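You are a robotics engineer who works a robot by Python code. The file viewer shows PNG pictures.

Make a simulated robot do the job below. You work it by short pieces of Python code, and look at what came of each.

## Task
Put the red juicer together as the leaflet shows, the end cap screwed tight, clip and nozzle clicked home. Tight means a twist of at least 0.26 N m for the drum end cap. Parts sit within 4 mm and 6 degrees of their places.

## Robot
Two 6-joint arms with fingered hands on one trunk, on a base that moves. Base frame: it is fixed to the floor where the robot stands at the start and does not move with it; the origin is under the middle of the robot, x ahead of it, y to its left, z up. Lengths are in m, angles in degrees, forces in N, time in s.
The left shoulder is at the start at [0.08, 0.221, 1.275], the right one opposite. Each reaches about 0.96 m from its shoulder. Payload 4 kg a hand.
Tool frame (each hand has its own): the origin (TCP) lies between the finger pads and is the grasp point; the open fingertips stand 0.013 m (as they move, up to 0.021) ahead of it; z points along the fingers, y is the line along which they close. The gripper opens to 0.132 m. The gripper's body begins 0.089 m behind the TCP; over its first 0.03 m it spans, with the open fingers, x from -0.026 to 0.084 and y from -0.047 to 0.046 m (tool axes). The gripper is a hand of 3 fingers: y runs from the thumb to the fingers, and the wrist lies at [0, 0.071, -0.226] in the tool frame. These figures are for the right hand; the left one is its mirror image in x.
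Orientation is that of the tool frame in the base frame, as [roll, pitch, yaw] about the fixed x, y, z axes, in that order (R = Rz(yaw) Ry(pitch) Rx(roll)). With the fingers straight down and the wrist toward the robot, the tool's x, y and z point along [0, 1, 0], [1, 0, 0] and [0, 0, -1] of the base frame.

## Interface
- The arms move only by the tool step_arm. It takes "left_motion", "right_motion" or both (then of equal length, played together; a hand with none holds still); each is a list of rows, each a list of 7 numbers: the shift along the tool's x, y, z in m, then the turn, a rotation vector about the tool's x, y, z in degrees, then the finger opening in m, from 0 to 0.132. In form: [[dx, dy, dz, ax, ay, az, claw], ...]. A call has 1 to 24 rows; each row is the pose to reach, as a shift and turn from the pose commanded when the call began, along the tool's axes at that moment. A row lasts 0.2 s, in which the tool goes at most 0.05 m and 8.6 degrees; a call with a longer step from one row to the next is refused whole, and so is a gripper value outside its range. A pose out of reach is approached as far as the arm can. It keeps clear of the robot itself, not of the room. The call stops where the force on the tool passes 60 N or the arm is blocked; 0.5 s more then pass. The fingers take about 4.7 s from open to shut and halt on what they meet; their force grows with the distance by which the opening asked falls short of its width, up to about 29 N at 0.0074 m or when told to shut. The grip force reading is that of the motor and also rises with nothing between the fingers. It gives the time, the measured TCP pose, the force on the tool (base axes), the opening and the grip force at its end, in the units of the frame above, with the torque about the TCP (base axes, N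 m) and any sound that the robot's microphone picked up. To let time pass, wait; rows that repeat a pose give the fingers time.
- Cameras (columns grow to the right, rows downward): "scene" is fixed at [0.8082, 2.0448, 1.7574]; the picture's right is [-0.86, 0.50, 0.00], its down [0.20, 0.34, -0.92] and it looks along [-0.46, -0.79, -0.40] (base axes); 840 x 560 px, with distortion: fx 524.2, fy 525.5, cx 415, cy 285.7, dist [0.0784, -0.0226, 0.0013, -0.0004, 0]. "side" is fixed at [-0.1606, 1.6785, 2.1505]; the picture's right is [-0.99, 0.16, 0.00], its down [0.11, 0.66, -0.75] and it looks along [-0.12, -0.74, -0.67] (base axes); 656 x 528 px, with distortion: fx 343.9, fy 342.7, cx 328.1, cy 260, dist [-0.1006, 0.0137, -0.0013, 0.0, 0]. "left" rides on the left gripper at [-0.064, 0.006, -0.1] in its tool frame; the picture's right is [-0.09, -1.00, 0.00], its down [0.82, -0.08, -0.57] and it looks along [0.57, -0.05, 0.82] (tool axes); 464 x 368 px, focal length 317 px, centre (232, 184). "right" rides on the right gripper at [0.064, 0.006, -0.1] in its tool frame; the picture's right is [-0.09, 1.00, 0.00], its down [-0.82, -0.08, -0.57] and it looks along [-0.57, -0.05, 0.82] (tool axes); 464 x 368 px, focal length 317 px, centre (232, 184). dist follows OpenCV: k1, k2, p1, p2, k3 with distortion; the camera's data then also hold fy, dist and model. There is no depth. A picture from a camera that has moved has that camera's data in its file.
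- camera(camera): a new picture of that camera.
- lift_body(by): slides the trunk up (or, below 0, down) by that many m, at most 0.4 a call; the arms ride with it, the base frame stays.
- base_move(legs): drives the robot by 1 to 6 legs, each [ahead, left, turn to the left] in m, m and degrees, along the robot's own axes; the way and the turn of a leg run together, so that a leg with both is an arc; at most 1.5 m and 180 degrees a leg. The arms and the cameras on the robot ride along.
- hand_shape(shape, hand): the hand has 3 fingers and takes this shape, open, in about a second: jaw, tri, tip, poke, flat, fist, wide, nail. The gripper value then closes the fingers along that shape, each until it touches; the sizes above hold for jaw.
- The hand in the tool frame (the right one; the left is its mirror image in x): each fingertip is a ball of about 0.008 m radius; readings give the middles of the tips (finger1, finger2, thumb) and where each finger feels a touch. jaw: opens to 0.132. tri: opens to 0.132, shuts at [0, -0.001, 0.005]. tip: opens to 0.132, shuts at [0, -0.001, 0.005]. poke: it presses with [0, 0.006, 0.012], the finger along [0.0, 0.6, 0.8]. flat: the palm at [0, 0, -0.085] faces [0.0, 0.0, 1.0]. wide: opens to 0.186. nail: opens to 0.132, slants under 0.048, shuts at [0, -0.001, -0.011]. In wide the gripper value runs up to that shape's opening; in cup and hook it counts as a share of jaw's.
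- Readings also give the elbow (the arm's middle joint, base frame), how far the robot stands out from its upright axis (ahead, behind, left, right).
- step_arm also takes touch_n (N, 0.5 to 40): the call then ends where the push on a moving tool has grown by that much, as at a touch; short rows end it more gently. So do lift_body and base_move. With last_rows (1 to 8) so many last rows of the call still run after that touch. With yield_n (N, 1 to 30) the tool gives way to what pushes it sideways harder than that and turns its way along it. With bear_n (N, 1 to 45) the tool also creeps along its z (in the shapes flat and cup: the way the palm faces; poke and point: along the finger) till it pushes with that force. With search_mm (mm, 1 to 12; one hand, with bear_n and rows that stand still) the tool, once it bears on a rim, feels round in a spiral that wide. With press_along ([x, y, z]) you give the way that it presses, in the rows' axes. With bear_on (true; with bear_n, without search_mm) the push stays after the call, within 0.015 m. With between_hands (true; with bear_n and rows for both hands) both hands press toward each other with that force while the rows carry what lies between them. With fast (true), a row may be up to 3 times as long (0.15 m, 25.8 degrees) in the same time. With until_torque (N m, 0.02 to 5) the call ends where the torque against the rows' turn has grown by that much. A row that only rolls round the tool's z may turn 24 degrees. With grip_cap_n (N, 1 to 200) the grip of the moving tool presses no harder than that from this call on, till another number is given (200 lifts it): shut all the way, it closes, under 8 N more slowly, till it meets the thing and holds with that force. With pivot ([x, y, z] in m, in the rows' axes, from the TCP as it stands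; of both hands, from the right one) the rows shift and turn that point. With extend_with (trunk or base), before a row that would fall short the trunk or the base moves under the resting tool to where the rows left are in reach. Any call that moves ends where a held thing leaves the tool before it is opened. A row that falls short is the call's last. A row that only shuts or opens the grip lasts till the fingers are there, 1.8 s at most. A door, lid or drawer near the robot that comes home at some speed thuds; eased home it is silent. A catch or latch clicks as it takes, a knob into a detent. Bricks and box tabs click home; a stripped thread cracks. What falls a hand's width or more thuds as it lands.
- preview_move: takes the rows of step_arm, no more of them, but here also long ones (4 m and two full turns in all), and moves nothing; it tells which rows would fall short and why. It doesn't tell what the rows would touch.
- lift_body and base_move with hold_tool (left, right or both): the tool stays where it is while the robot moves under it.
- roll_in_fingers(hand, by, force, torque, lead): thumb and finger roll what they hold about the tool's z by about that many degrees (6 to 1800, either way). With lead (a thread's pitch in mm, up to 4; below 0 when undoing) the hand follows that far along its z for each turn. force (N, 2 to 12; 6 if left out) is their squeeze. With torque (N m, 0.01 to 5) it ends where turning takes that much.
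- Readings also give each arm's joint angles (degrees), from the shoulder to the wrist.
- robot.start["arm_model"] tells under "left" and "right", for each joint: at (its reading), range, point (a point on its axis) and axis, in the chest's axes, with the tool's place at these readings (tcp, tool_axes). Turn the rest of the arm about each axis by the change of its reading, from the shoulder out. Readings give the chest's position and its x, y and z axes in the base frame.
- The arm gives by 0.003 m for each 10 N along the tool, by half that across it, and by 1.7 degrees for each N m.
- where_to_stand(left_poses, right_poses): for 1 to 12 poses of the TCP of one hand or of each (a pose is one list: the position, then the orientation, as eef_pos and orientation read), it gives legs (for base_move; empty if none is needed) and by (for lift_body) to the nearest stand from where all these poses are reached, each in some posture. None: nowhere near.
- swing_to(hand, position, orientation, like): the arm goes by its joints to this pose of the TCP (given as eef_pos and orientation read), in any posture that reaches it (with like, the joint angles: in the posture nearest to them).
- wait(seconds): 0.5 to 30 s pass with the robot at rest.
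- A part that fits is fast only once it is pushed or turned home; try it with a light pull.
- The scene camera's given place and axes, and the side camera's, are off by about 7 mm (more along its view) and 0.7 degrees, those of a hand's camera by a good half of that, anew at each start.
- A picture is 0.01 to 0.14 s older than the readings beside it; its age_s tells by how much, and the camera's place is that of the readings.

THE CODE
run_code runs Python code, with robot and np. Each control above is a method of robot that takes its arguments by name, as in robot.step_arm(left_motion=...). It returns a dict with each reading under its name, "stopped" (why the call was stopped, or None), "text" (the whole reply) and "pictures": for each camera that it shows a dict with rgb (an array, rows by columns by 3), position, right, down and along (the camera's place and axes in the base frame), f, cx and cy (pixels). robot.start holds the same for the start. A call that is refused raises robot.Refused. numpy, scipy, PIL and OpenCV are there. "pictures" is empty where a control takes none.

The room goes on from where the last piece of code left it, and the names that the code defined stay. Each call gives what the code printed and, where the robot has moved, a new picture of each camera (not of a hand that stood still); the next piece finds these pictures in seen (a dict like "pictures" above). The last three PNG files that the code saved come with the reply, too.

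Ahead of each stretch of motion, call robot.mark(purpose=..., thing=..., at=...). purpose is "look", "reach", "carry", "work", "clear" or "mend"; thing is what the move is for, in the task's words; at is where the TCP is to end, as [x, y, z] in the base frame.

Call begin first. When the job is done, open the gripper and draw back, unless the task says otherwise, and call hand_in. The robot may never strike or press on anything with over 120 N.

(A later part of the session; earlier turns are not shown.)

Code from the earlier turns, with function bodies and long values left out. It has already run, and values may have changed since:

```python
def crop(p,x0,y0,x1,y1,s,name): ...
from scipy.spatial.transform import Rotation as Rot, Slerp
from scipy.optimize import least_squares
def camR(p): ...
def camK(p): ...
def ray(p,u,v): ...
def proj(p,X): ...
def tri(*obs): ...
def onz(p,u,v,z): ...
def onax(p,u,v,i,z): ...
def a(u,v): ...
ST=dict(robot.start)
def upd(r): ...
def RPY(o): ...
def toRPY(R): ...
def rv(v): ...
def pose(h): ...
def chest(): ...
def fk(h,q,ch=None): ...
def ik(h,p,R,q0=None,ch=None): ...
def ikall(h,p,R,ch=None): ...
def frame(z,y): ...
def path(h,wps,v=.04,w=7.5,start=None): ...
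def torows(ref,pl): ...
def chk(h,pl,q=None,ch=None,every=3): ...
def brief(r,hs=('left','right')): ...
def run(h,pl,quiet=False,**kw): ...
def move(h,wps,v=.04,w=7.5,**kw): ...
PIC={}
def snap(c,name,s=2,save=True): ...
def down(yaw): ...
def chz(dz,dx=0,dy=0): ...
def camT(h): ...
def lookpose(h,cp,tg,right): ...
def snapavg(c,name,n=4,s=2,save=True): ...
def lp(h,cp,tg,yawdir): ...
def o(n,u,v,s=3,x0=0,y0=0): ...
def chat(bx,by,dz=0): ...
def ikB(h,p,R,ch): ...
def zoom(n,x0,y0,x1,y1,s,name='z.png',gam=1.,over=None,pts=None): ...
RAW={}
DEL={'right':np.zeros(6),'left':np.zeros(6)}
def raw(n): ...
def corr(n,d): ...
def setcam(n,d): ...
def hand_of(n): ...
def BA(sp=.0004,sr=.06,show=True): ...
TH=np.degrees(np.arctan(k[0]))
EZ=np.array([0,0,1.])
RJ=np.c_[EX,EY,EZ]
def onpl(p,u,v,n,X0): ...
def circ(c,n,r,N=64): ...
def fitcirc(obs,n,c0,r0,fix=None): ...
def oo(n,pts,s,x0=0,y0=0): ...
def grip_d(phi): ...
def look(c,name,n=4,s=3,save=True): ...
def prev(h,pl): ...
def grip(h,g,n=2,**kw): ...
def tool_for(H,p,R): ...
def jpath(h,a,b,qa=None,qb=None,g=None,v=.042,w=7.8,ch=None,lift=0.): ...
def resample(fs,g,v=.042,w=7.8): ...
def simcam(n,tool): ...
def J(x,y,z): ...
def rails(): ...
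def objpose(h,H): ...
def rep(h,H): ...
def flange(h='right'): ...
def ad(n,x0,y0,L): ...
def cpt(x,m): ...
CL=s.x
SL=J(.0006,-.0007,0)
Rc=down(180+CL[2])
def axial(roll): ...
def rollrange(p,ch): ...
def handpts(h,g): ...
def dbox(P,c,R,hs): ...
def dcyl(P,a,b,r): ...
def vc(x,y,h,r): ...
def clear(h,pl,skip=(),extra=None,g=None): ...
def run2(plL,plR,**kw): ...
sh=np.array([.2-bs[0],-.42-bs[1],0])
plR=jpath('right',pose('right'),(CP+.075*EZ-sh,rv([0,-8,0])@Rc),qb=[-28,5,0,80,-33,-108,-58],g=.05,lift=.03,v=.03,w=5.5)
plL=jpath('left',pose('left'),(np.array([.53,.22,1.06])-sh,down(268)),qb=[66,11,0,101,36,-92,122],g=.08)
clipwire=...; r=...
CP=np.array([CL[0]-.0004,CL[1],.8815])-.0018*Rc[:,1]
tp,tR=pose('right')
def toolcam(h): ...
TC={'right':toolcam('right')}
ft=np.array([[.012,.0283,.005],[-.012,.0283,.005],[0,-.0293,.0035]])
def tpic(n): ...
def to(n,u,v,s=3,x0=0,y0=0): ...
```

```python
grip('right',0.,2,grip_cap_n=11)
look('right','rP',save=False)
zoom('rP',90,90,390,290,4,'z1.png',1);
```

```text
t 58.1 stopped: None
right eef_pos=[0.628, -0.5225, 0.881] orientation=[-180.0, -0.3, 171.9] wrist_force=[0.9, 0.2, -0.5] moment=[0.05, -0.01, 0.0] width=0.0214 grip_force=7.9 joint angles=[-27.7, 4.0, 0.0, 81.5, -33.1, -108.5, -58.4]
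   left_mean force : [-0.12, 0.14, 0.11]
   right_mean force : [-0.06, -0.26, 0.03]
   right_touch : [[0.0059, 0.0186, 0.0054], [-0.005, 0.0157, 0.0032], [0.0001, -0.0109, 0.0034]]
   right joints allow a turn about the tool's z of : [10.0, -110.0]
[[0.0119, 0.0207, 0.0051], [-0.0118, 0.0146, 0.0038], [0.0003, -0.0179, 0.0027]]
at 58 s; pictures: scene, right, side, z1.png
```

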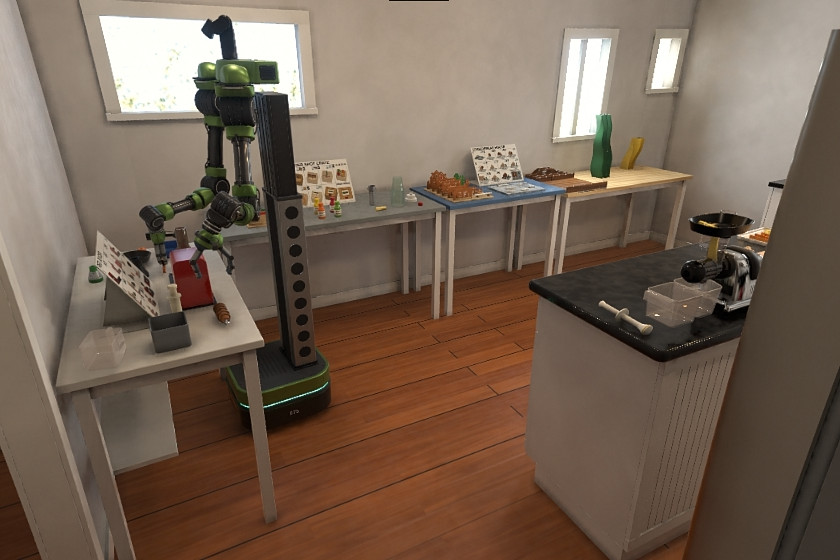

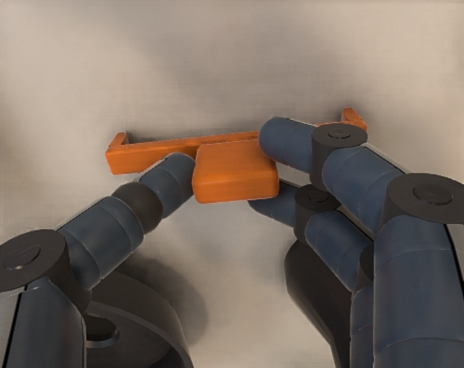

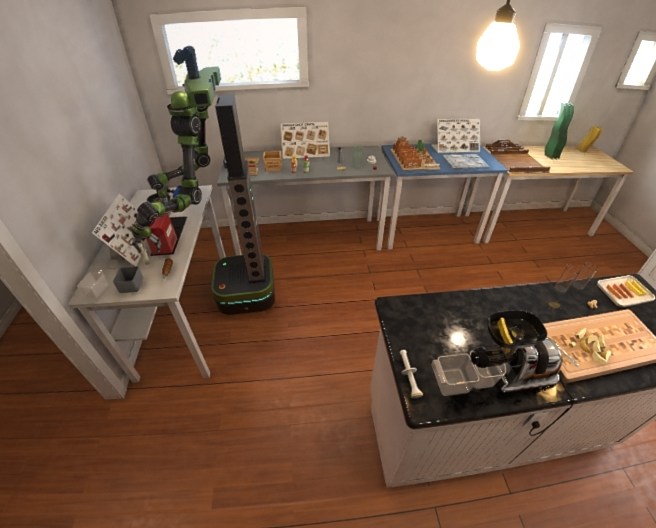

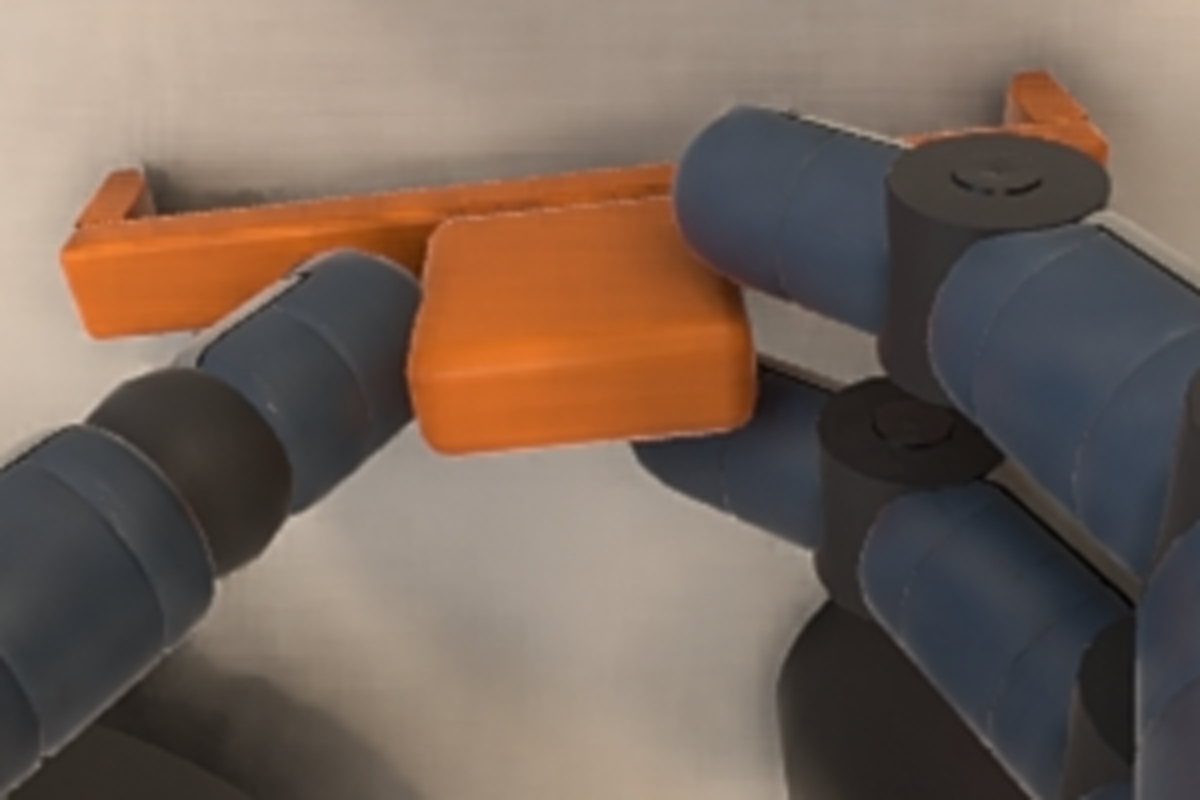

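```python
tp,tR=pose('right');Rp=down(270-TH)
a_=(tp+[0,.01,.04],rv([0,0,8])@tR);m_=(J(0.01,-.13,.16),down(255));b_=(J(0,-.006,.165),Rp)
pl=path('right',[(tp+.015*EZ,tR),a_],v=.015)+jpath('right',a_,m_,lift=.01,v=.035,w=6)+path('right',[b_],start=m_,v=.03)
clipx=np.array([(0,y,.035,.007) for y in np.linspace(-.05,.055,8)])
q=chk('right',pl,every=4);clear('right',pl,extra=clipx)
```

```text
0 [ 0.628 -0.522  0.896] [ -28.    4.    0.   84.  -34. -110.  -60.] err0.0 dq2 elb [ 0.34 -0.61  1.17] wr [ 0.64 -0.45  1.12]
4 [ 0.634 -0.47   0.96 ] [ -34.    5.    0.   93.  -37. -111.  -78.] err0.0 dq5 elb [ 0.34 -0.6   1.17] wr [ 0.62 -0.41  1.19]
8 [ 0.628 -0.393  1.036] [ -43.    9.    0.  101.  -39. -112.  -96.] err0.0 dq5 elb [ 0.35 -0.57  1.18] wr [ 0.6  -0.35  1.27]
12 [ 0.601 -0.329  1.107] [ -52.   13.    0.  108.  -40. -111. -114.] err0.0 dq5 elb [ 0.36 -0.54  1.19] wr [ 0.55 -0.3   1.34]
16 [ 0.571 -0.267  1.157] [ -60.   19.    0.  110.  -40. -109. -127.] err0.0 dq4 elb [ 0.36 -0.51  1.2 ] wr [ 0.5  -0.25  1.38]
20 [ 0.569 -0.168  1.161] [ -65.   29.    0.   93.  -38. -102. -126.] err0.0 dq4 elb [ 0.37 -0.44  1.23] wr [ 0.5  -0.16  1.39]
right 21 rows; clearance {'table': (0.014, 0), 'drum': (0.048, 11), 'chute': (0.007, 18), 'cap': (0.038, 0)}
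at 58 s; pictures: none, as the robot has not moved
```

```python
m_=(J(0.01,-.13,.17),down(257));b_=(J(0,-.006,.175),Rp)
pl=path('right',[(tp+.015*EZ,tR),a_],v=.015)+jpath('right',a_,m_,lift=.01,v=.035,w=6)+path('right',[b_],start=m_,v=.03)
robot.mark(purpose='carry',thing='clip',at=J(0,-.006,.066).tolist())
run('right',pl)
look('right','rQ',save=False)
zoom('rQ',0,0,464,368,3,'z1.png',.6,over=rails()+[circ(J(0,-.051,.113),EZ,.021)])
zoom('rQ',90,90,390,290,4,'z2.png',1);
```

```text
t 63.1 stopped: None
right eef_pos=[0.5696, -0.1702, 1.1734] orientation=[-179.8, 0.1, -93.3] wrist_force=[0.6, -0.2, -0.5] moment=[0.03, -0.02, -0.03] width=0.022 grip_force=7.9 joint angles=[-65.6, 29.3, 0.0, 95.3, -38.3, -103.9, -127.6]
   right_touch : [[0.0058, 0.0186, 0.0046], [-0.0053, 0.0168, 0.0029], [0.0003, -0.0104, 0.0031]]
   right joints allow a turn about the tool's z of : [20.0, -50.0]
at 63 s; pictures: scene, right, side, z1.png, z2.png
```

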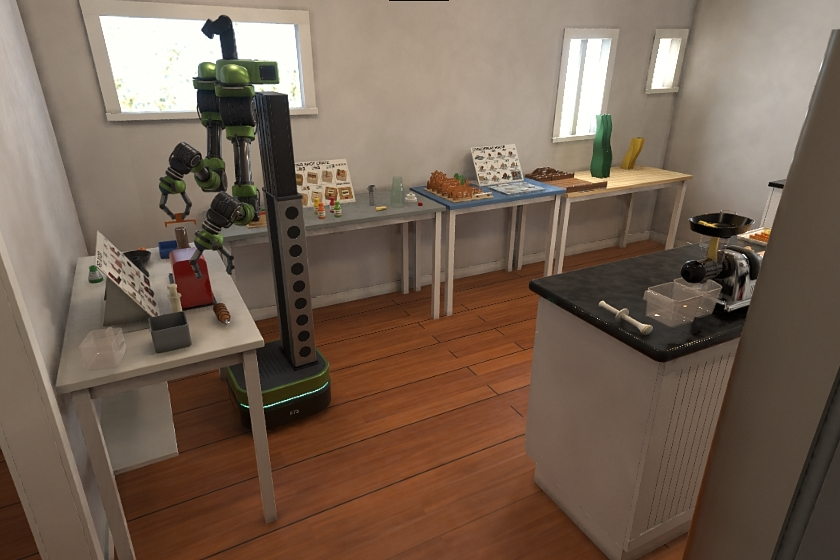

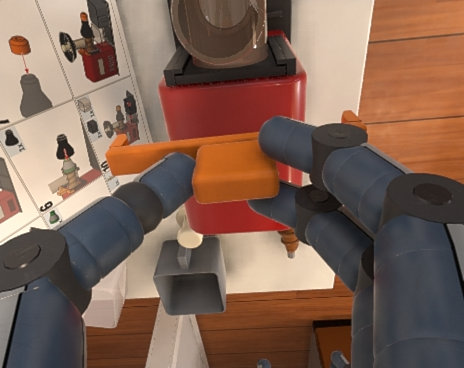

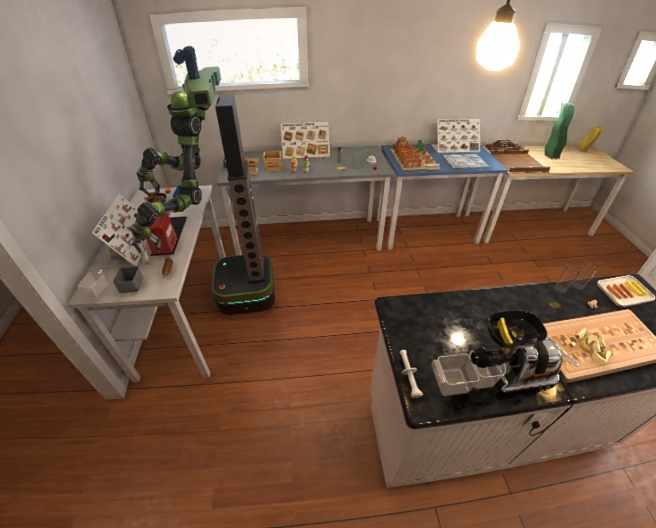

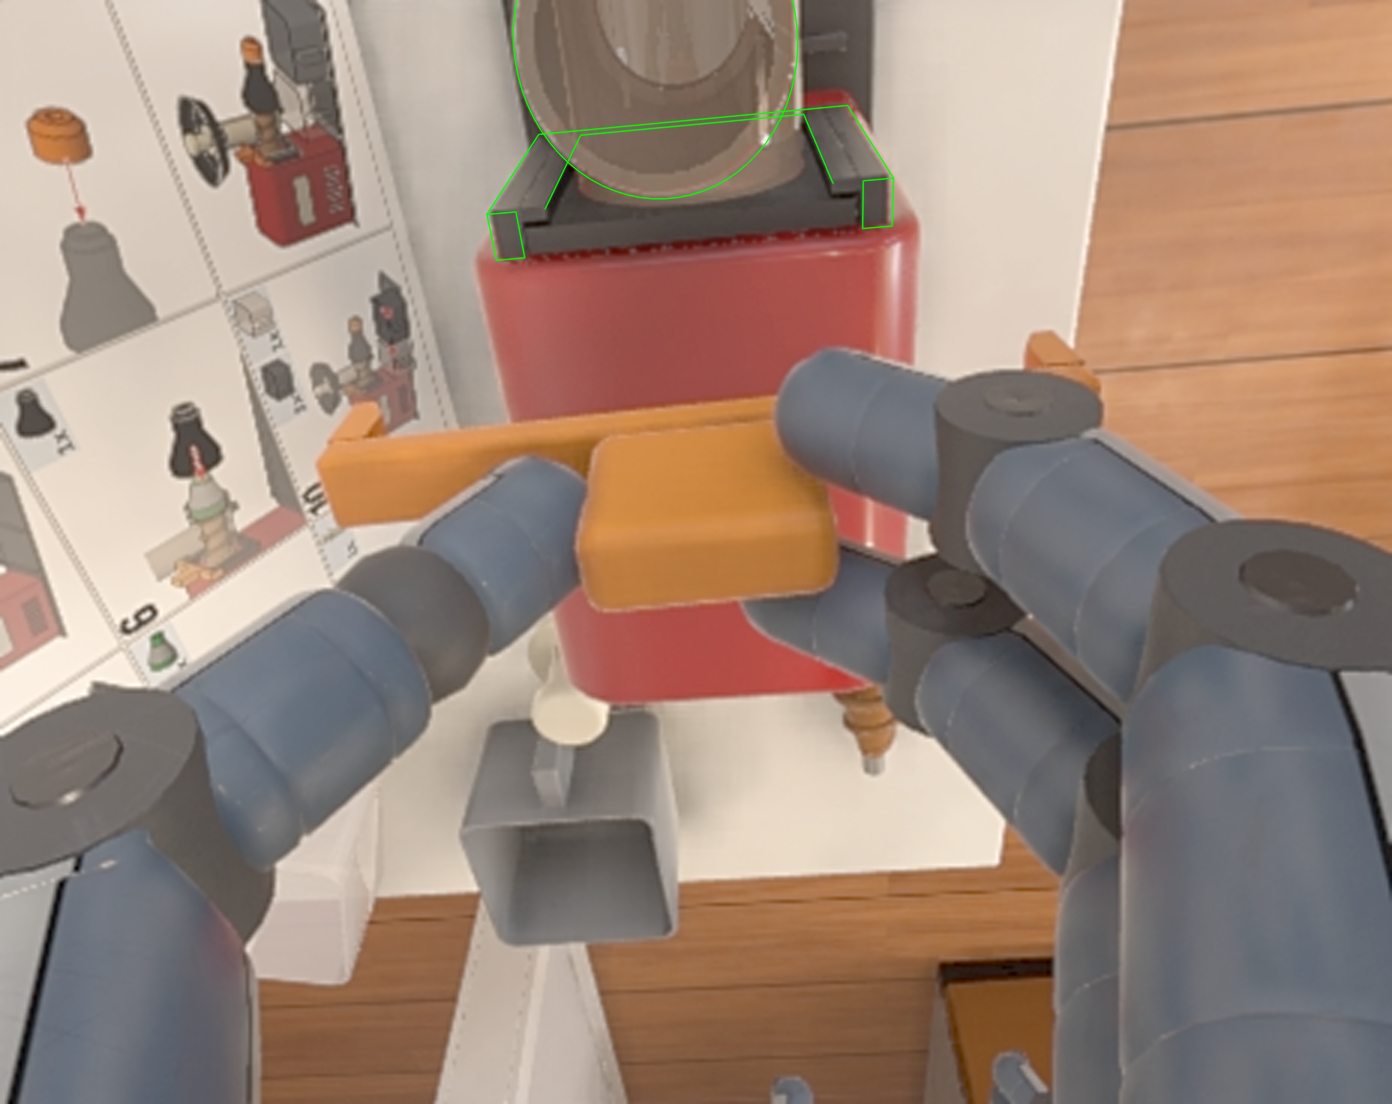

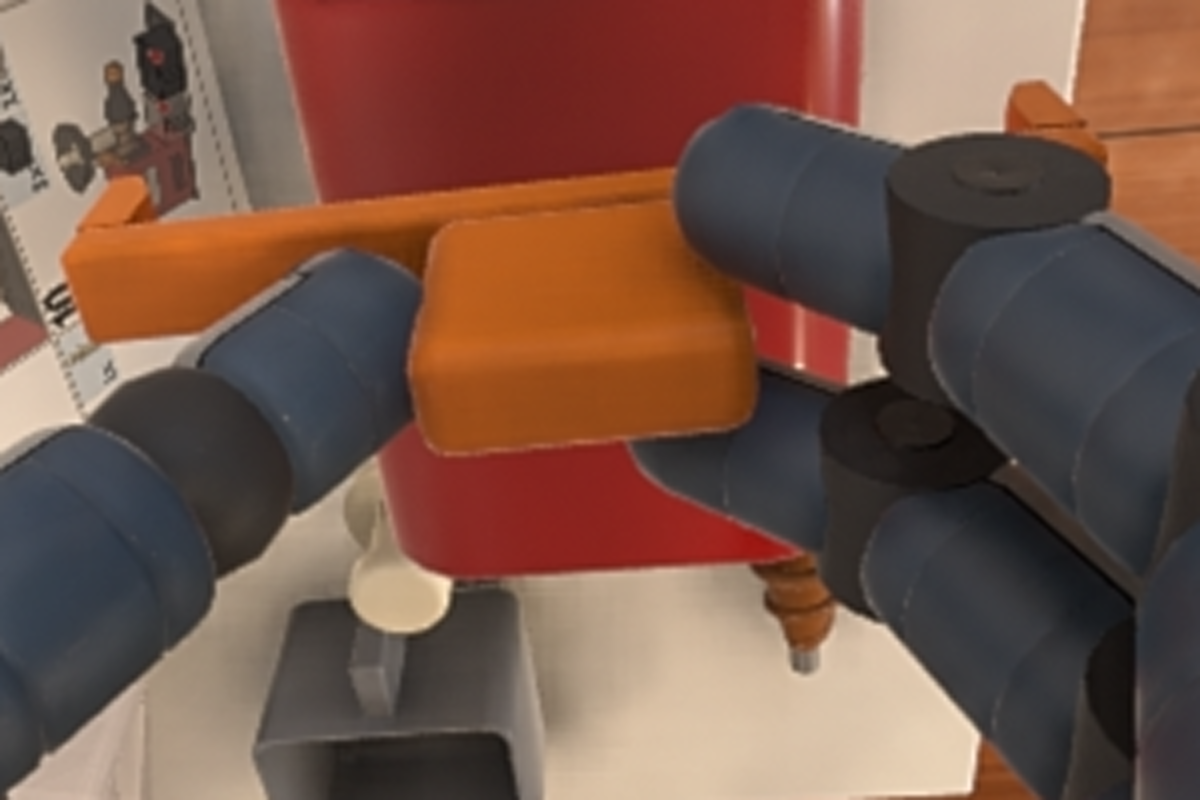

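```python
F=np.array([onz(*to('rQ',u,v,4,90,90),.0405) for u,v in[(114,179),(143,175),(1014,84),(1046,81)]]);print(F)
Bf=np.array([onz(*to('rQ',u,v,4,90,90),.0205) for u,v in[(92,343),(195,332)]]);print(Bf)
fc=F.mean(0)-[.0055,0,0];yaw=-np.degrees(np.arctan2(F[3,0]-F[0,0],F[3,1]-F[0,1]));print(fc,yaw)
# clip frame: origin between the feet, axes like the juicer's
Rn=Rp.T@RJ
HC=(fc,rv([0,0,yaw])@rv([0,-1.8,0])@Rn)
print(HC[1][:,2]); rep('right',HC)
r=move('right',[tool_for(HC,J(0,-.008,.075),RJ),(*tool_for(HC,J(0,-.008,.052),RJ),None,.012)],v=.02)
rep('right',HC);look('right','rR',save=False)
def clipw():
    p,R=objpose('right',HC);return [np.array([p+R@[s*x,y,0] for x,y in[(.0497,-.0055),(.0532,-.0055),(.0532,.0055),(.0497,.0055),(.0497,-.0055)]]) for s in(-1,1)]
zoom('rR',90,60,390,260,4,'z1.png',.7,over=rails()+clipw());
```

```text
[[ 0.0019 -0.0511  0.0405]
 [ 0.0021 -0.0475  0.0405]
 [ 0.0044  0.0529  0.0405]
 [ 0.0045  0.0565  0.0405]]
[[-0.0081 -0.0505  0.0205]
 [-0.0076 -0.0389  0.0205]]
[-0.0023  0.0027  0.0405] -1.384472250300795
[ 0.0314 -0.0008 -0.9995]
obj in J [-0.0017 -0.0062  0.1371] rot [ 1.8976 -0.1788  1.4267] F [ 0.6106 -0.1647 -0.5   ] M [ 0.0311 -0.0182 -0.03  ]
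t 64.7 stopped: None
right eef_pos=[0.5694, -0.1705, 1.0881] orientation=[179.8, -1.6, -94.7] wrist_force=[0.4, 0.0, -0.4] moment=[-0.02, 0.0, -0.01] width=0.022 grip_force=8.2 joint angles=[-65.7, 25.6, 0.0, 86.2, -37.9, -96.0, -119.7]
   right_touch : [[0.0062, 0.0189, 0.0049], [-0.0047, 0.0156, 0.0027], [0.0002, -0.0109, 0.0028]]
   right joints allow a turn about the tool's z of : [30.0, -50.0]
obj in J [-0.0022 -0.0076  0.0518] rot [0.2052 0.2385 0.0173] F [ 0.3993  0.0233 -0.4   ] M [-0.02   -0.0012 -0.01  ]
at 65 s; pictures: scene, right, side, z1.png
```

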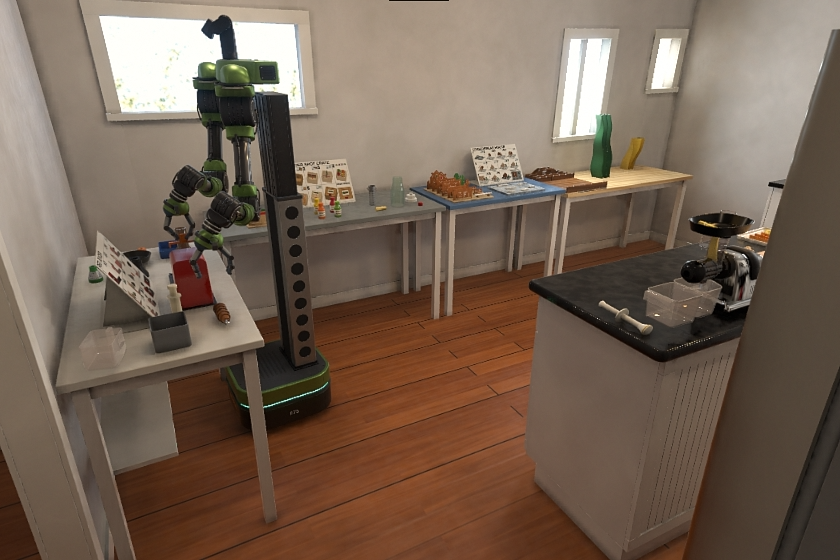

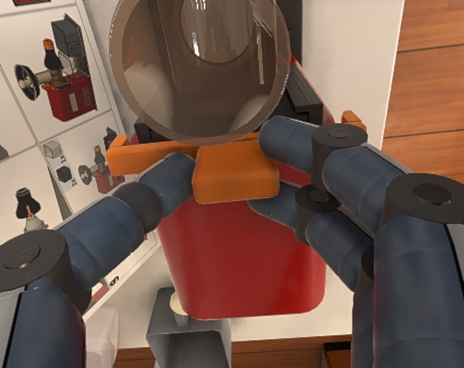

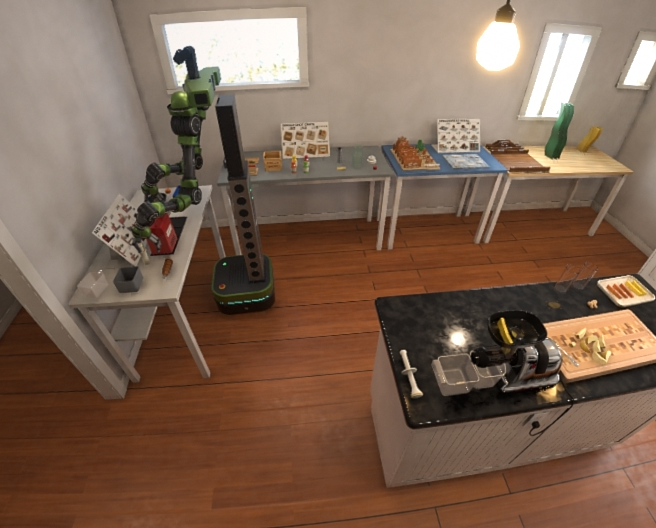

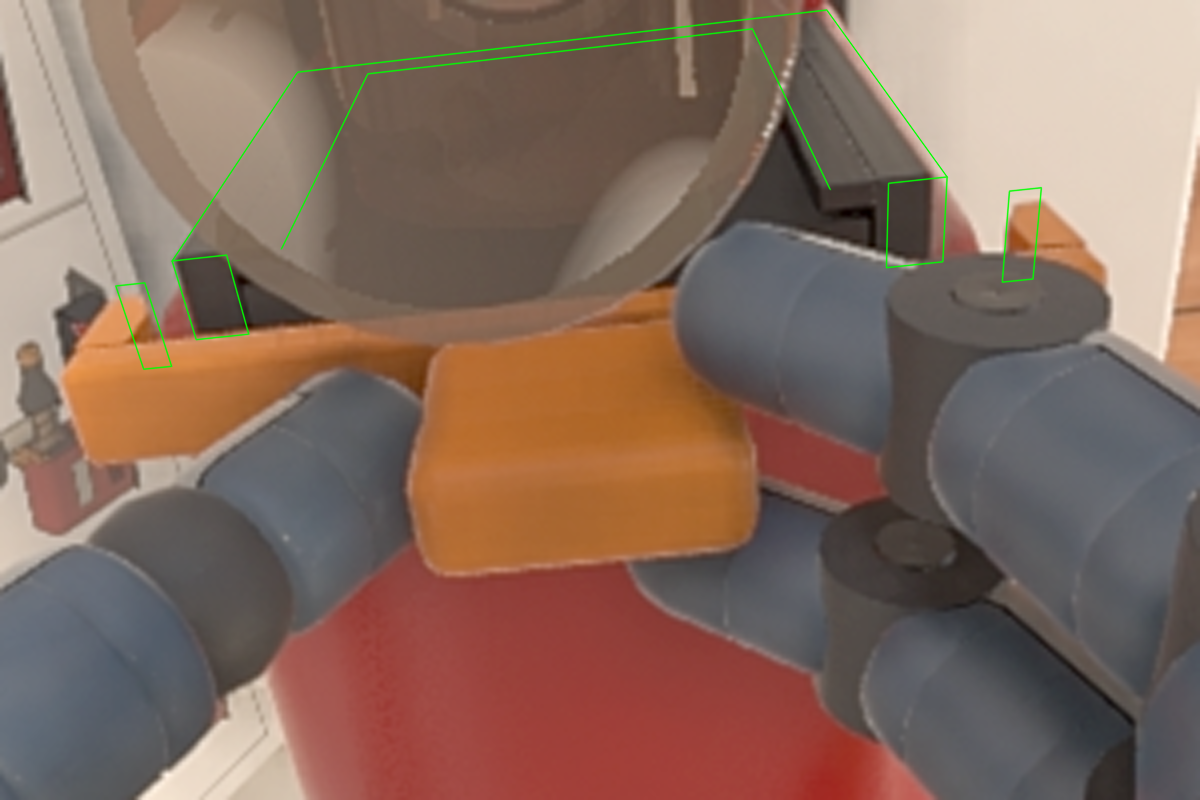

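```python
nz=HC[1][:,2]
for dz in(.011,.013,.015):
    Q=np.array([HC[1].T@(onpl(*to('rR',u,v,4,90,60),nz,HC[0]-dz*nz)-HC[0]) for u,v in[(179,258),(933,178)]]);print(dz,Q.mean(0),Q[0]-Q[1])
```

```text
0.011 [ 0.0024 -0.0053 -0.011 ] [ 0.0929 -0.0001 -0.    ]
0.013 [ 0.0026 -0.0046 -0.013 ] [ 0.0941 -0.0001 -0.    ]
0.015 [ 0.0027 -0.0038 -0.015 ] [ 0.0954 -0.0001  0.    ]
at 65 s; pictures: none, as the robot has not moved
```

```python
def rel(h,ds,v=.003,g=None,**kw):
    tp,tR=pose(h);return move(h,[(tp+RJ@np.array(d,float),tR,g) for d in ds],v=v,**kw)
robot.mark(purpose='work',thing='clip',at=J(0,-.006,.066).tolist())
r=rel('right',[(.0026,0,-.003),(.0026,0,-.032)],v=.002,touch_n=3)
rep('right',HC);look('right','rS',save=False)
zoom('rS',90,60,390,260,4,'z1.png',.7);
```

```text
t 66.7 stopped: stopped in row 8 (right hand): the force on the tool changed by as much as was asked; the commanded pose now lies on the row's line, as far along as the tool got
right eef_pos=[0.5726, -0.1686, 1.0763] orientation=[179.7, -1.6, -94.7] wrist_force=[-0.6, -0.5, -0.7] moment=[-0.01, 0.07, 0.0] width=0.02 grip_force=10.9 joint angles=[-65.5, 25.4, 0.0, 84.7, -37.7, -94.5, -118.8]
   right_touch : [[0.0063, 0.019, 0.0036], [-0.0057, 0.0173, 0.002], [0.0001, -0.0087, 0.0028]]
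   right joints allow a turn about the tool's z of : [40.0, -50.0]
   stopped in row 8 (right hand) : the force on the tool changed by as much as was asked; the commanded pose now lies on the row's line, as far along as the tool got
obj in J [ 0.0009 -0.0055  0.04  ] rot [0.2076 0.3385 0.0144] F [-0.5699 -0.5341 -0.7   ] M [-0.0141  0.0693  0.    ]
at 67 s; pictures: scene, right, side, z1.png
```

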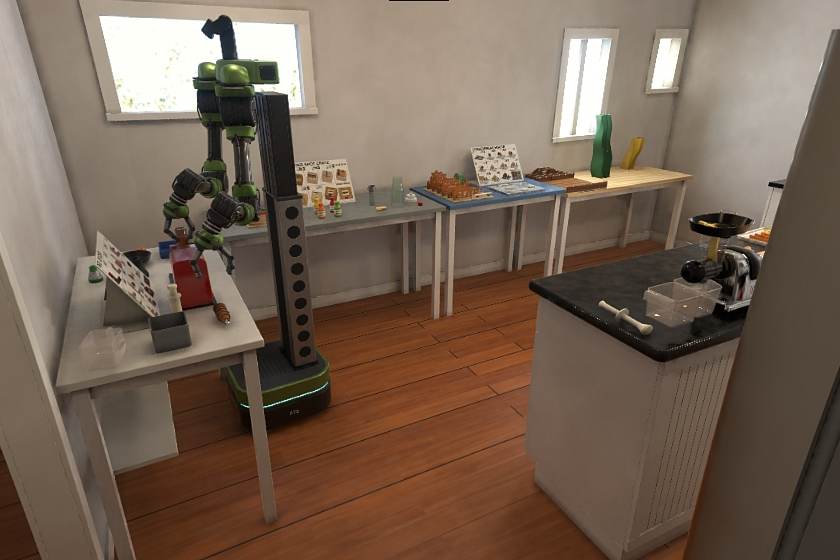

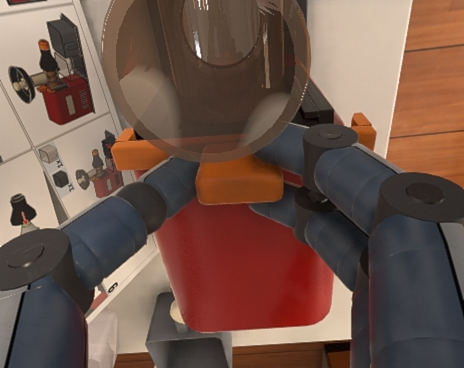

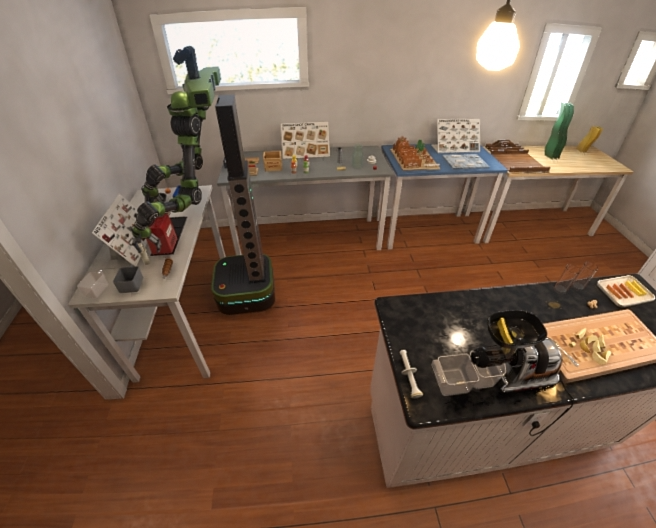

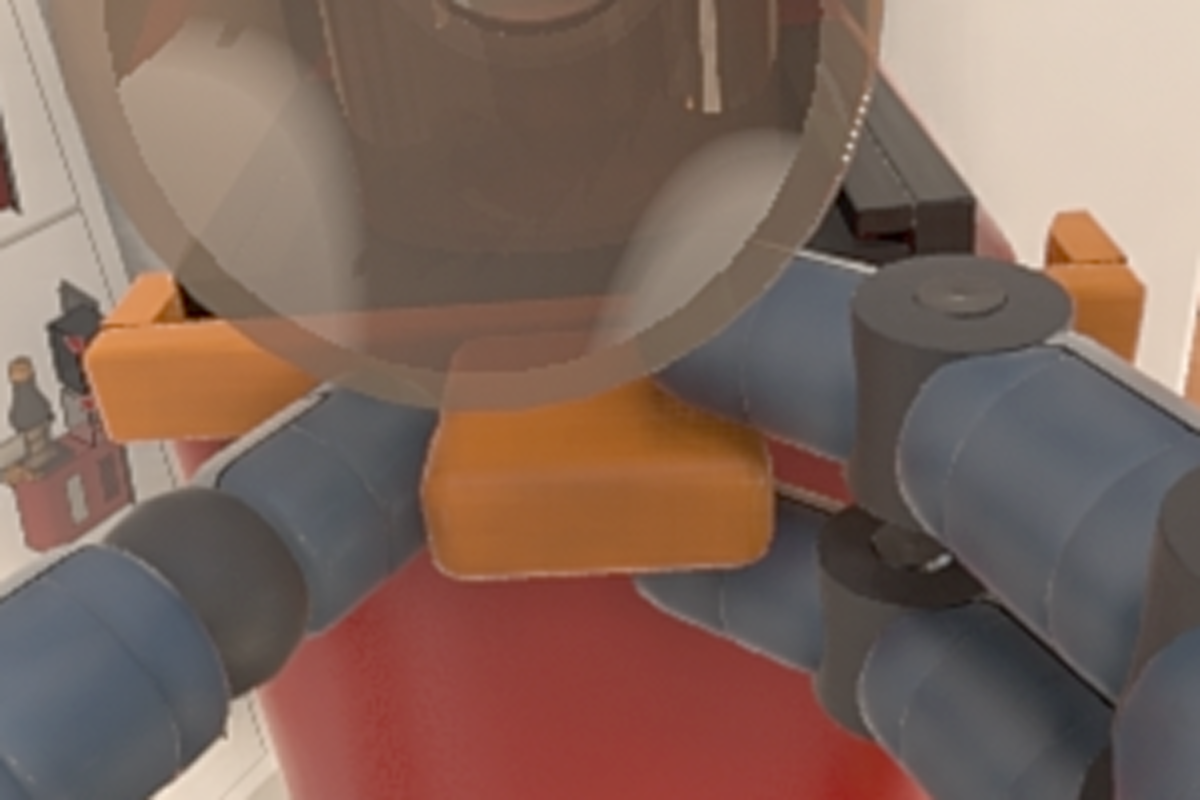

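```python
print(ST['right_fingertips'])
fP=[((112,173),.0405),((140,169),.0405),((1014,74),.0405),((1046,71),.0405),((62,255),.021),((92,338),.0205),((440,453),-.006),((745,428),-.006),((1107,145),.021)]
M=np.array([onz(*to('rP',*uv,4,90,90),z) for uv,z in fP])
yw=-np.degrees(np.arctan2(M[3,0]-M[0,0],M[3,1]-M[0,1]));R0=rv([0,0,yw])@Rn;c0=M[:4].mean(0)+R0@[0,.0055,0]
MC=(M-c0)@R0;print(MC)
def fitpose(model,obs,H0,sp=.003,sr=4):
    def f(x):
        R=rv(x[3:])@H0[1];return np.r_[np.concatenate([(proj(ob[0],H0[0]+x[:3]+R@m)[0]-ob[1:])/.5 for m,ob in zip(model,obs)]),x[:3]/sp,x[3:]/sr]
    s=least_squares(f,np.zeros(6),x_scale=[.001]*3+[1]*3);print('fit',s.x,'rms',s.fun[:-6].std()*.5)
    return H0[0]+s.x[:3],rv(s.x[3:])@H0[1]
HC2=fitpose(MC,[to('rS',u,v,4,90,60) for u,v in[(138,274),(168,272),(1056,213),(1088,211),(85,354),(113,441),(450,578),(760,563),(1143,287)]],HC)
rep('right',HC2)
tp,tR=pose('right');nz=tR.T@EZ
for dz in(-.002,0,.002,.004):
    Q=np.array([RJ.T@tR@(onpl(*to('rS',u,v,4,90,60),nz,HC2[0]-dz*nz)-HC2[0]) for u,v in[(975,198)]]);print(dz,Q)
```

```text
[[0.0122, 0.0174, 0.0033], [-0.0118, 0.0146, 0.0038], [0.0001, -0.0164, 0.0033]]
[[ 0.0537 -0.0055 -0.    ]
 [ 0.0503 -0.0056 -0.    ]
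 [-0.0502 -0.0055  0.    ]
 [-0.0537 -0.0055  0.    ]
 [ 0.0531 -0.0055  0.0195]
 [ 0.0532  0.0046  0.02  ]
 [ 0.0124  0.0042  0.0465]
 [-0.0148  0.0045  0.0465]
 [-0.0538 -0.0055  0.0195]]
fit [ 0.0013  0.0033 -0.0014 -2.6164  2.1965  1.0368] rms 0.39088985775426954
obj in J [-0.0025 -0.0067  0.0414] rot [-1.9288  2.975  -1.0947] F [-0.5699 -0.5341 -0.7   ] M [-0.0141  0.0693  0.    ]
-0.002 [[-0.0418 -0.0067  0.002 ]]
0 [[-0.0424 -0.0059 -0.    ]]
0.002 [[-0.0429 -0.0051 -0.002 ]]
0.004 [[-0.0435 -0.0043 -0.004 ]]
at 67 s; pictures: none, as the robot has not moved
```

```python
p_,R_=objpose('right',HC2);pj=RJ.T@(p_-SL)
tgt=np.array([pj[0]+.0047,pj[1]-.0015,.044])
robot.mark(purpose='mend',thing='clip',at=J(0,-.006,.066).tolist())
r=move('right',[tool_for(HC2,J(*tgt),RJ)],v=.002,w=1.2)
rep('right',HC2);look('right','rT',save=False)
zoom('rT',90,60,390,260,4,'z1.png',.7);
```

```text
t 68.0 stopped: None
right eef_pos=[0.5758, -0.1708, 1.0807] orientation=[-177.0, 0.2, -93.6] wrist_force=[0.3, 0.3, -0.8] moment=[-0.01, -0.02, 0.01] width=0.0195 grip_force=10.6 joint angles=[-66.0, 23.3, 0.0, 87.9, -39.7, -92.2, -118.8]
   right_touch : [[0.0065, 0.0186, 0.0027], [-0.0057, 0.0179, 0.0026], [-0.0005, -0.0087, 0.0025]]
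   right joints allow a turn about the tool's z of : [40.0, -50.0]
obj in J [ 0.0031 -0.0076  0.0455] rot [-0.1737 -0.3524  0.0348] F [ 0.282  0.317 -0.8  ] M [-0.0088 -0.0205  0.01  ]
at 68 s; pictures: scene, right, side, z1.png
```

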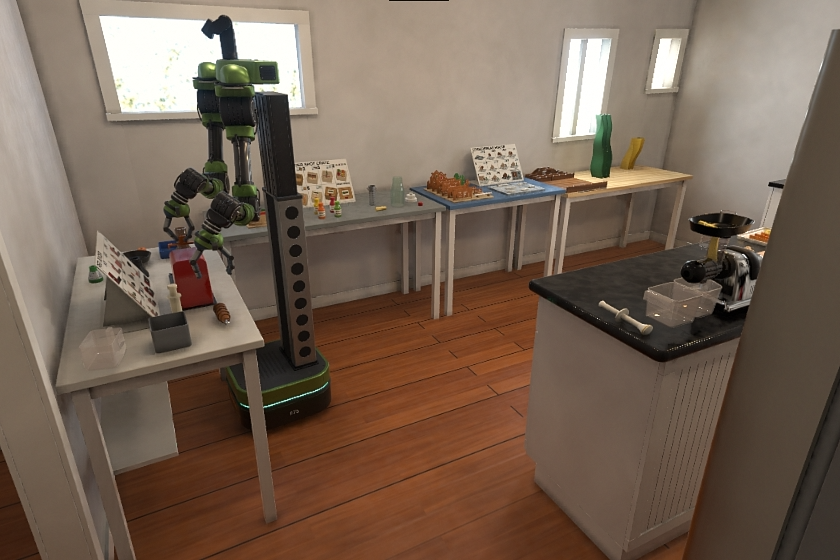

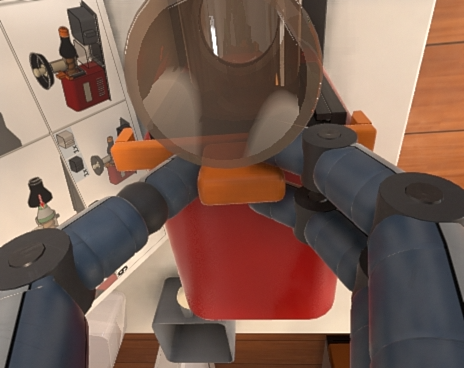

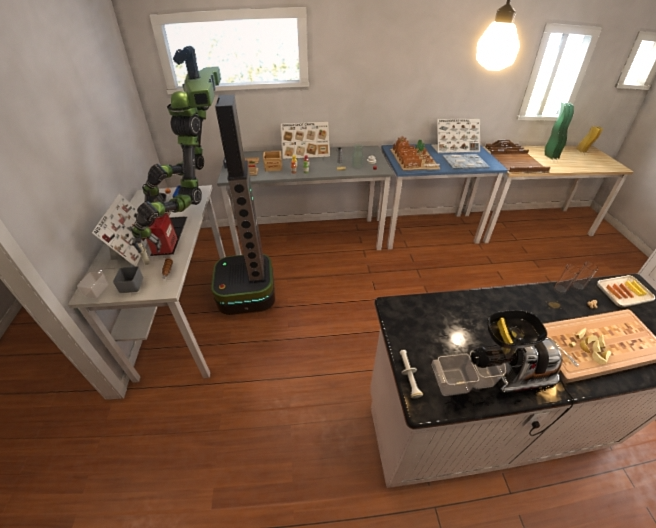

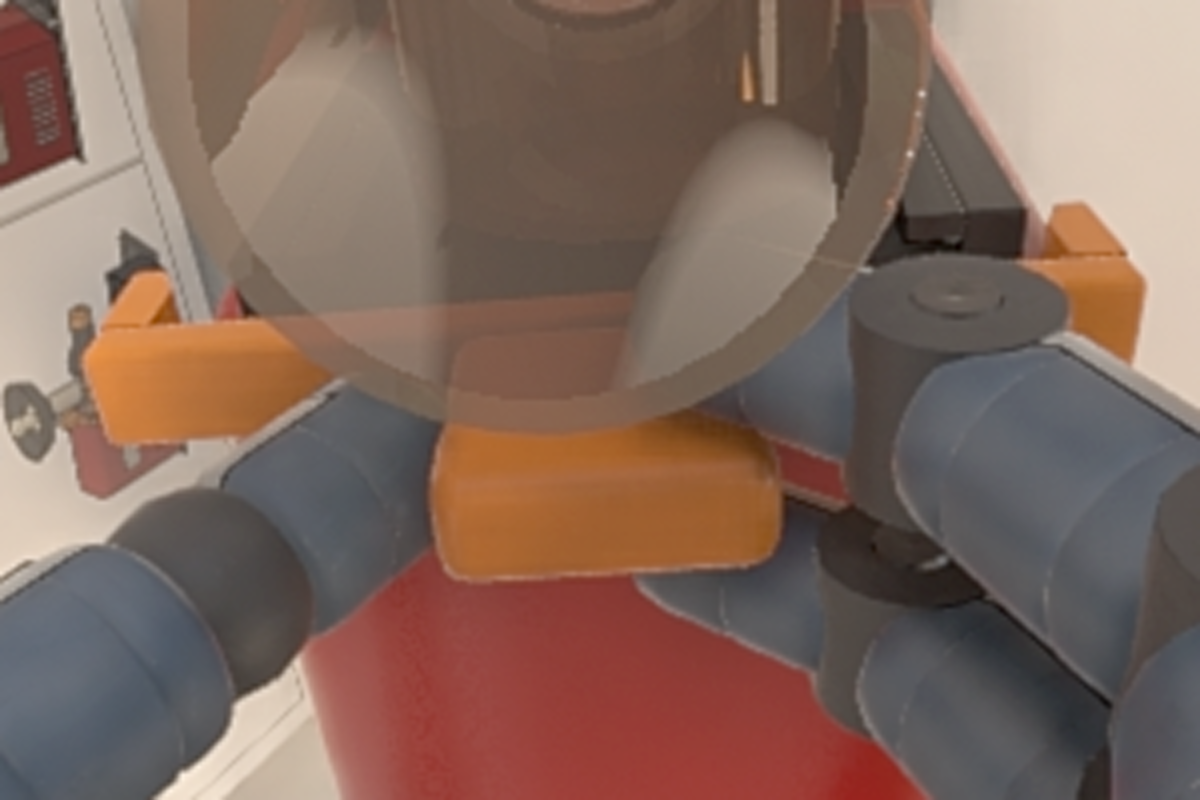

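```python
HC3=fitpose(MC,[to('rT',u,v,4,90,60) for u,v in[(133,272),(163,270),(1053,205),(1085,203),(84,354),(112,443),(457,580),(767,564),(1145,283)]],HC2)
rep('right',HC3)
tp,tR=pose('right');nz=tR.T@EZ
for dz in(.003,.005,.007,.009):
    Q=np.array([RJ.T@tR@(onpl(*to('rT',u,v,4,90,60),nz,HC3[0]-dz*nz)-HC3[0]) for u,v in[(1027,207),(1023,255),(236,287),(245,317)]]);print(dz,Q.round(4).tolist())
```

```text
fit [ 0.0006 -0.0001  0.      0.9004  1.2036  0.0489] rms 0.3582434494297336
obj in J [ 0.0032 -0.0083  0.0455] rot [-1.3779 -1.2464 -0.0778] F [ 0.282  0.317 -0.8  ] M [-0.0088 -0.0205  0.01  ]
0.003 [[-0.0481, -0.0044, -0.003], [-0.0483, 0.0014, -0.003], [0.0439, -0.0009, -0.003], [0.0438, 0.0032, -0.003]]
0.005 [[-0.0487, -0.0036, -0.005], [-0.0489, 0.0023, -0.005], [0.0447, 0.0001, -0.005], [0.0446, 0.0042, -0.005]]
0.007 [[-0.0492, -0.0027, -0.007], [-0.0494, 0.0033, -0.007], [0.0455, 0.001, -0.007], [0.0453, 0.0052, -0.007]]
0.009 [[-0.0498, -0.0018, -0.009], [-0.05, 0.0043, -0.009], [0.0462, 0.0019, -0.009], [0.0461, 0.0062, -0.009]]
at 68 s; pictures: none, as the robot has not moved
```

```python
p_,R_=objpose('right',HC3);pj=RJ.T@(p_-SL)
robot.mark(purpose='work',thing='clip',at=J(0,-.006,.064).tolist())
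Rt=rv(RJ@[-.7,-.4,0])@RJ
r=move('right',[tool_for(HC3,J(pj[0]-.0017,pj[1]+.0004,.042),Rt),tool_for(HC3,J(pj[0]-.0017,pj[1]+.0004,.031),Rt)],v=.0015,w=1,touch_n=2.5)
rep('right',HC3);look('right','rU',save=False)
zoom('rU',90,60,390,260,4,'z1.png',.7);
```

```text
t 70.9 stopped: None
right eef_pos=[0.5728, -0.1716, 1.0661] orientation=[-177.8, 0.8, -93.6] wrist_force=[1.0, 0.5, -0.3] moment=[-0.03, -0.02, -0.01] width=0.0195 grip_force=11.1 joint angles=[-65.8, 22.5, 0.0, 86.9, -38.7, -90.6, -117.4]
   right_touch : [[0.0056, 0.0193, 0.0016], [-0.0057, 0.0175, 0.0027], [-0.0005, -0.0094, 0.0038]]
   right joints allow a turn about the tool's z of : [40.0, -50.0]
obj in J [-0.0003 -0.0088  0.031 ] rot [-0.7747 -0.4488 -0.0678] F [ 0.9692  0.5574 -0.3   ] M [-0.0288 -0.0217 -0.01  ]
at 71 s; pictures: scene, right, side, z1.png
```

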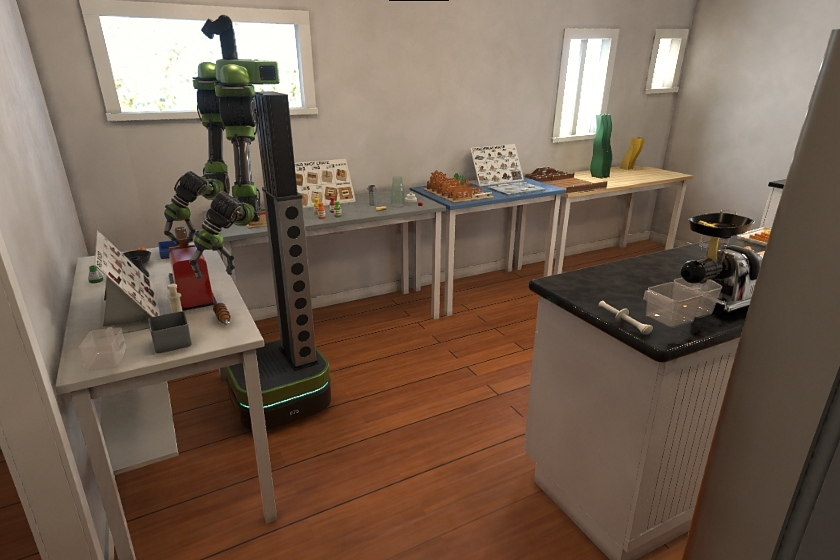

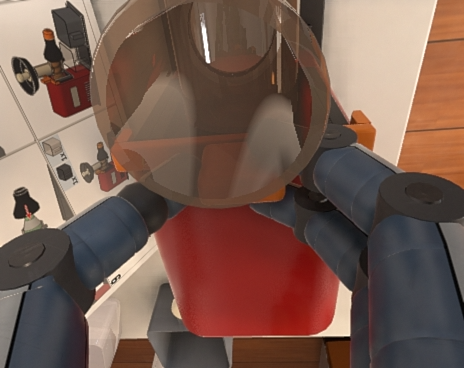

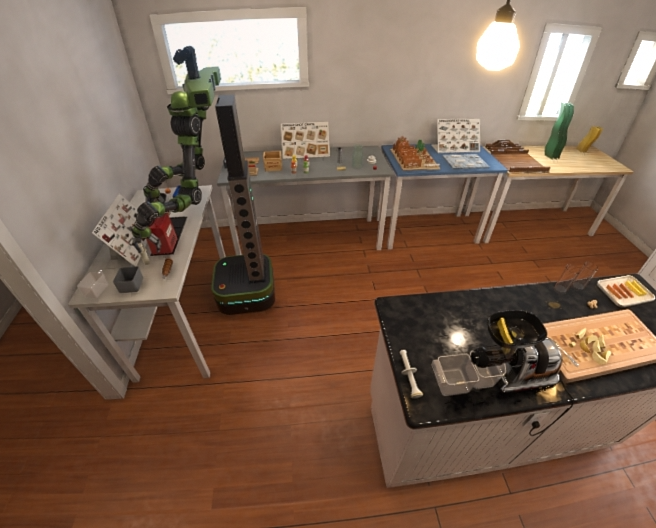

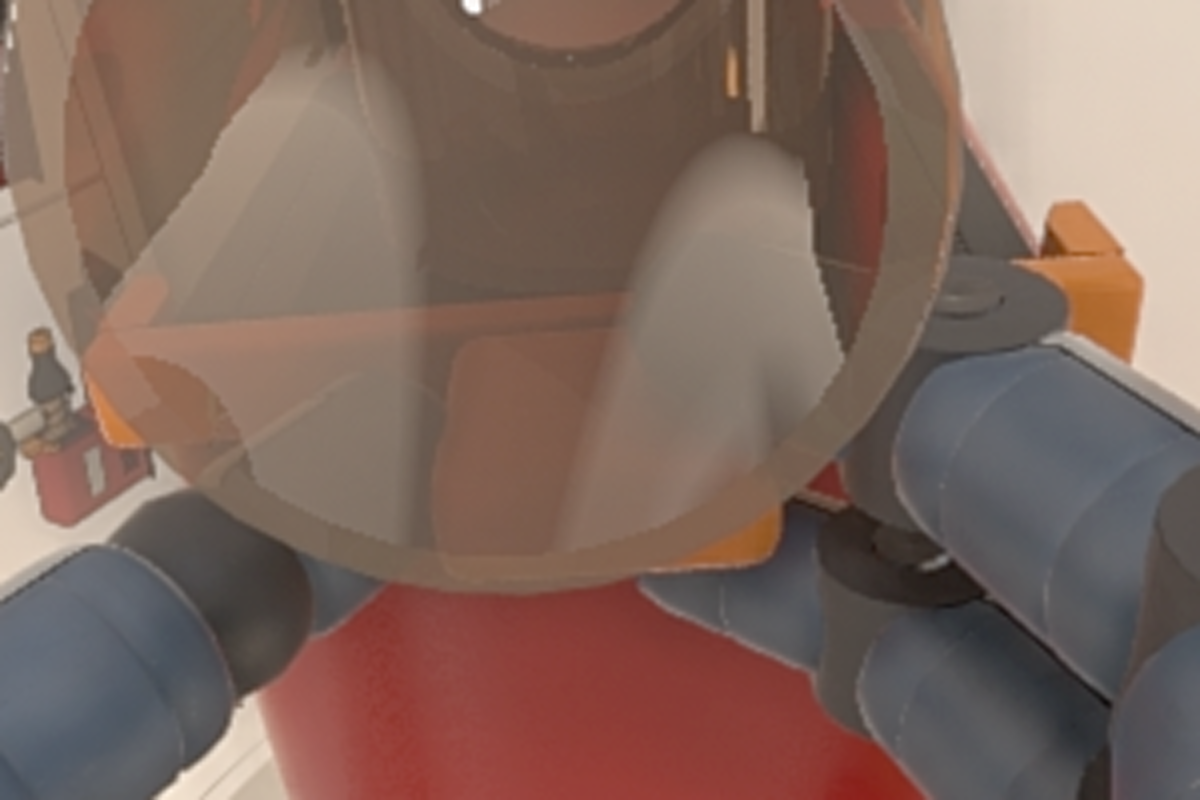

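```python
r=rel('right',[(.0007,.0014,-.002),(.0007,.0014,-.012)],v=.001,touch_n=7)
rep('right',HC3);look('right','rV',save=False)
zoom('rV',90,60,390,260,4,'z1.png',.7);
```

```text
t 73.8 stopped: stopped in row 12 (right hand): the force on the tool changed by as much as was asked; the commanded pose now lies on the row's line, as far along as the tool got
right eef_pos=[0.5751, -0.1682, 1.0609] orientation=[-177.8, 0.8, -93.6] wrist_force=[2.1, 0.0, 0.5] moment=[-0.03, 0.0, -0.02] width=0.0196 grip_force=11.4 joint angles=[-65.7, 22.6, 0.0, 85.7, -38.7, -89.7, -116.8]
   right_touch : [[0.0056, 0.0181, 0.0018], [-0.0067, 0.0185, 0.0011], [0.0005, -0.0089, 0.002]]
   right joints allow a turn about the tool's z of : [40.0, -50.0]
   heard : snap
   stopped in row 12 (right hand) : the force on the tool changed by as much as was asked; the commanded pose now lies on the row's line, as far along as the tool got
obj in J [ 0.0018 -0.0053  0.0258] rot [-0.7747 -0.4488 -0.0678] F [2.0964 0.1223 0.5   ] M [-0.0299 -0.0017 -0.02  ]
at 74 s; pictures: scene, right, side, z1.png
```

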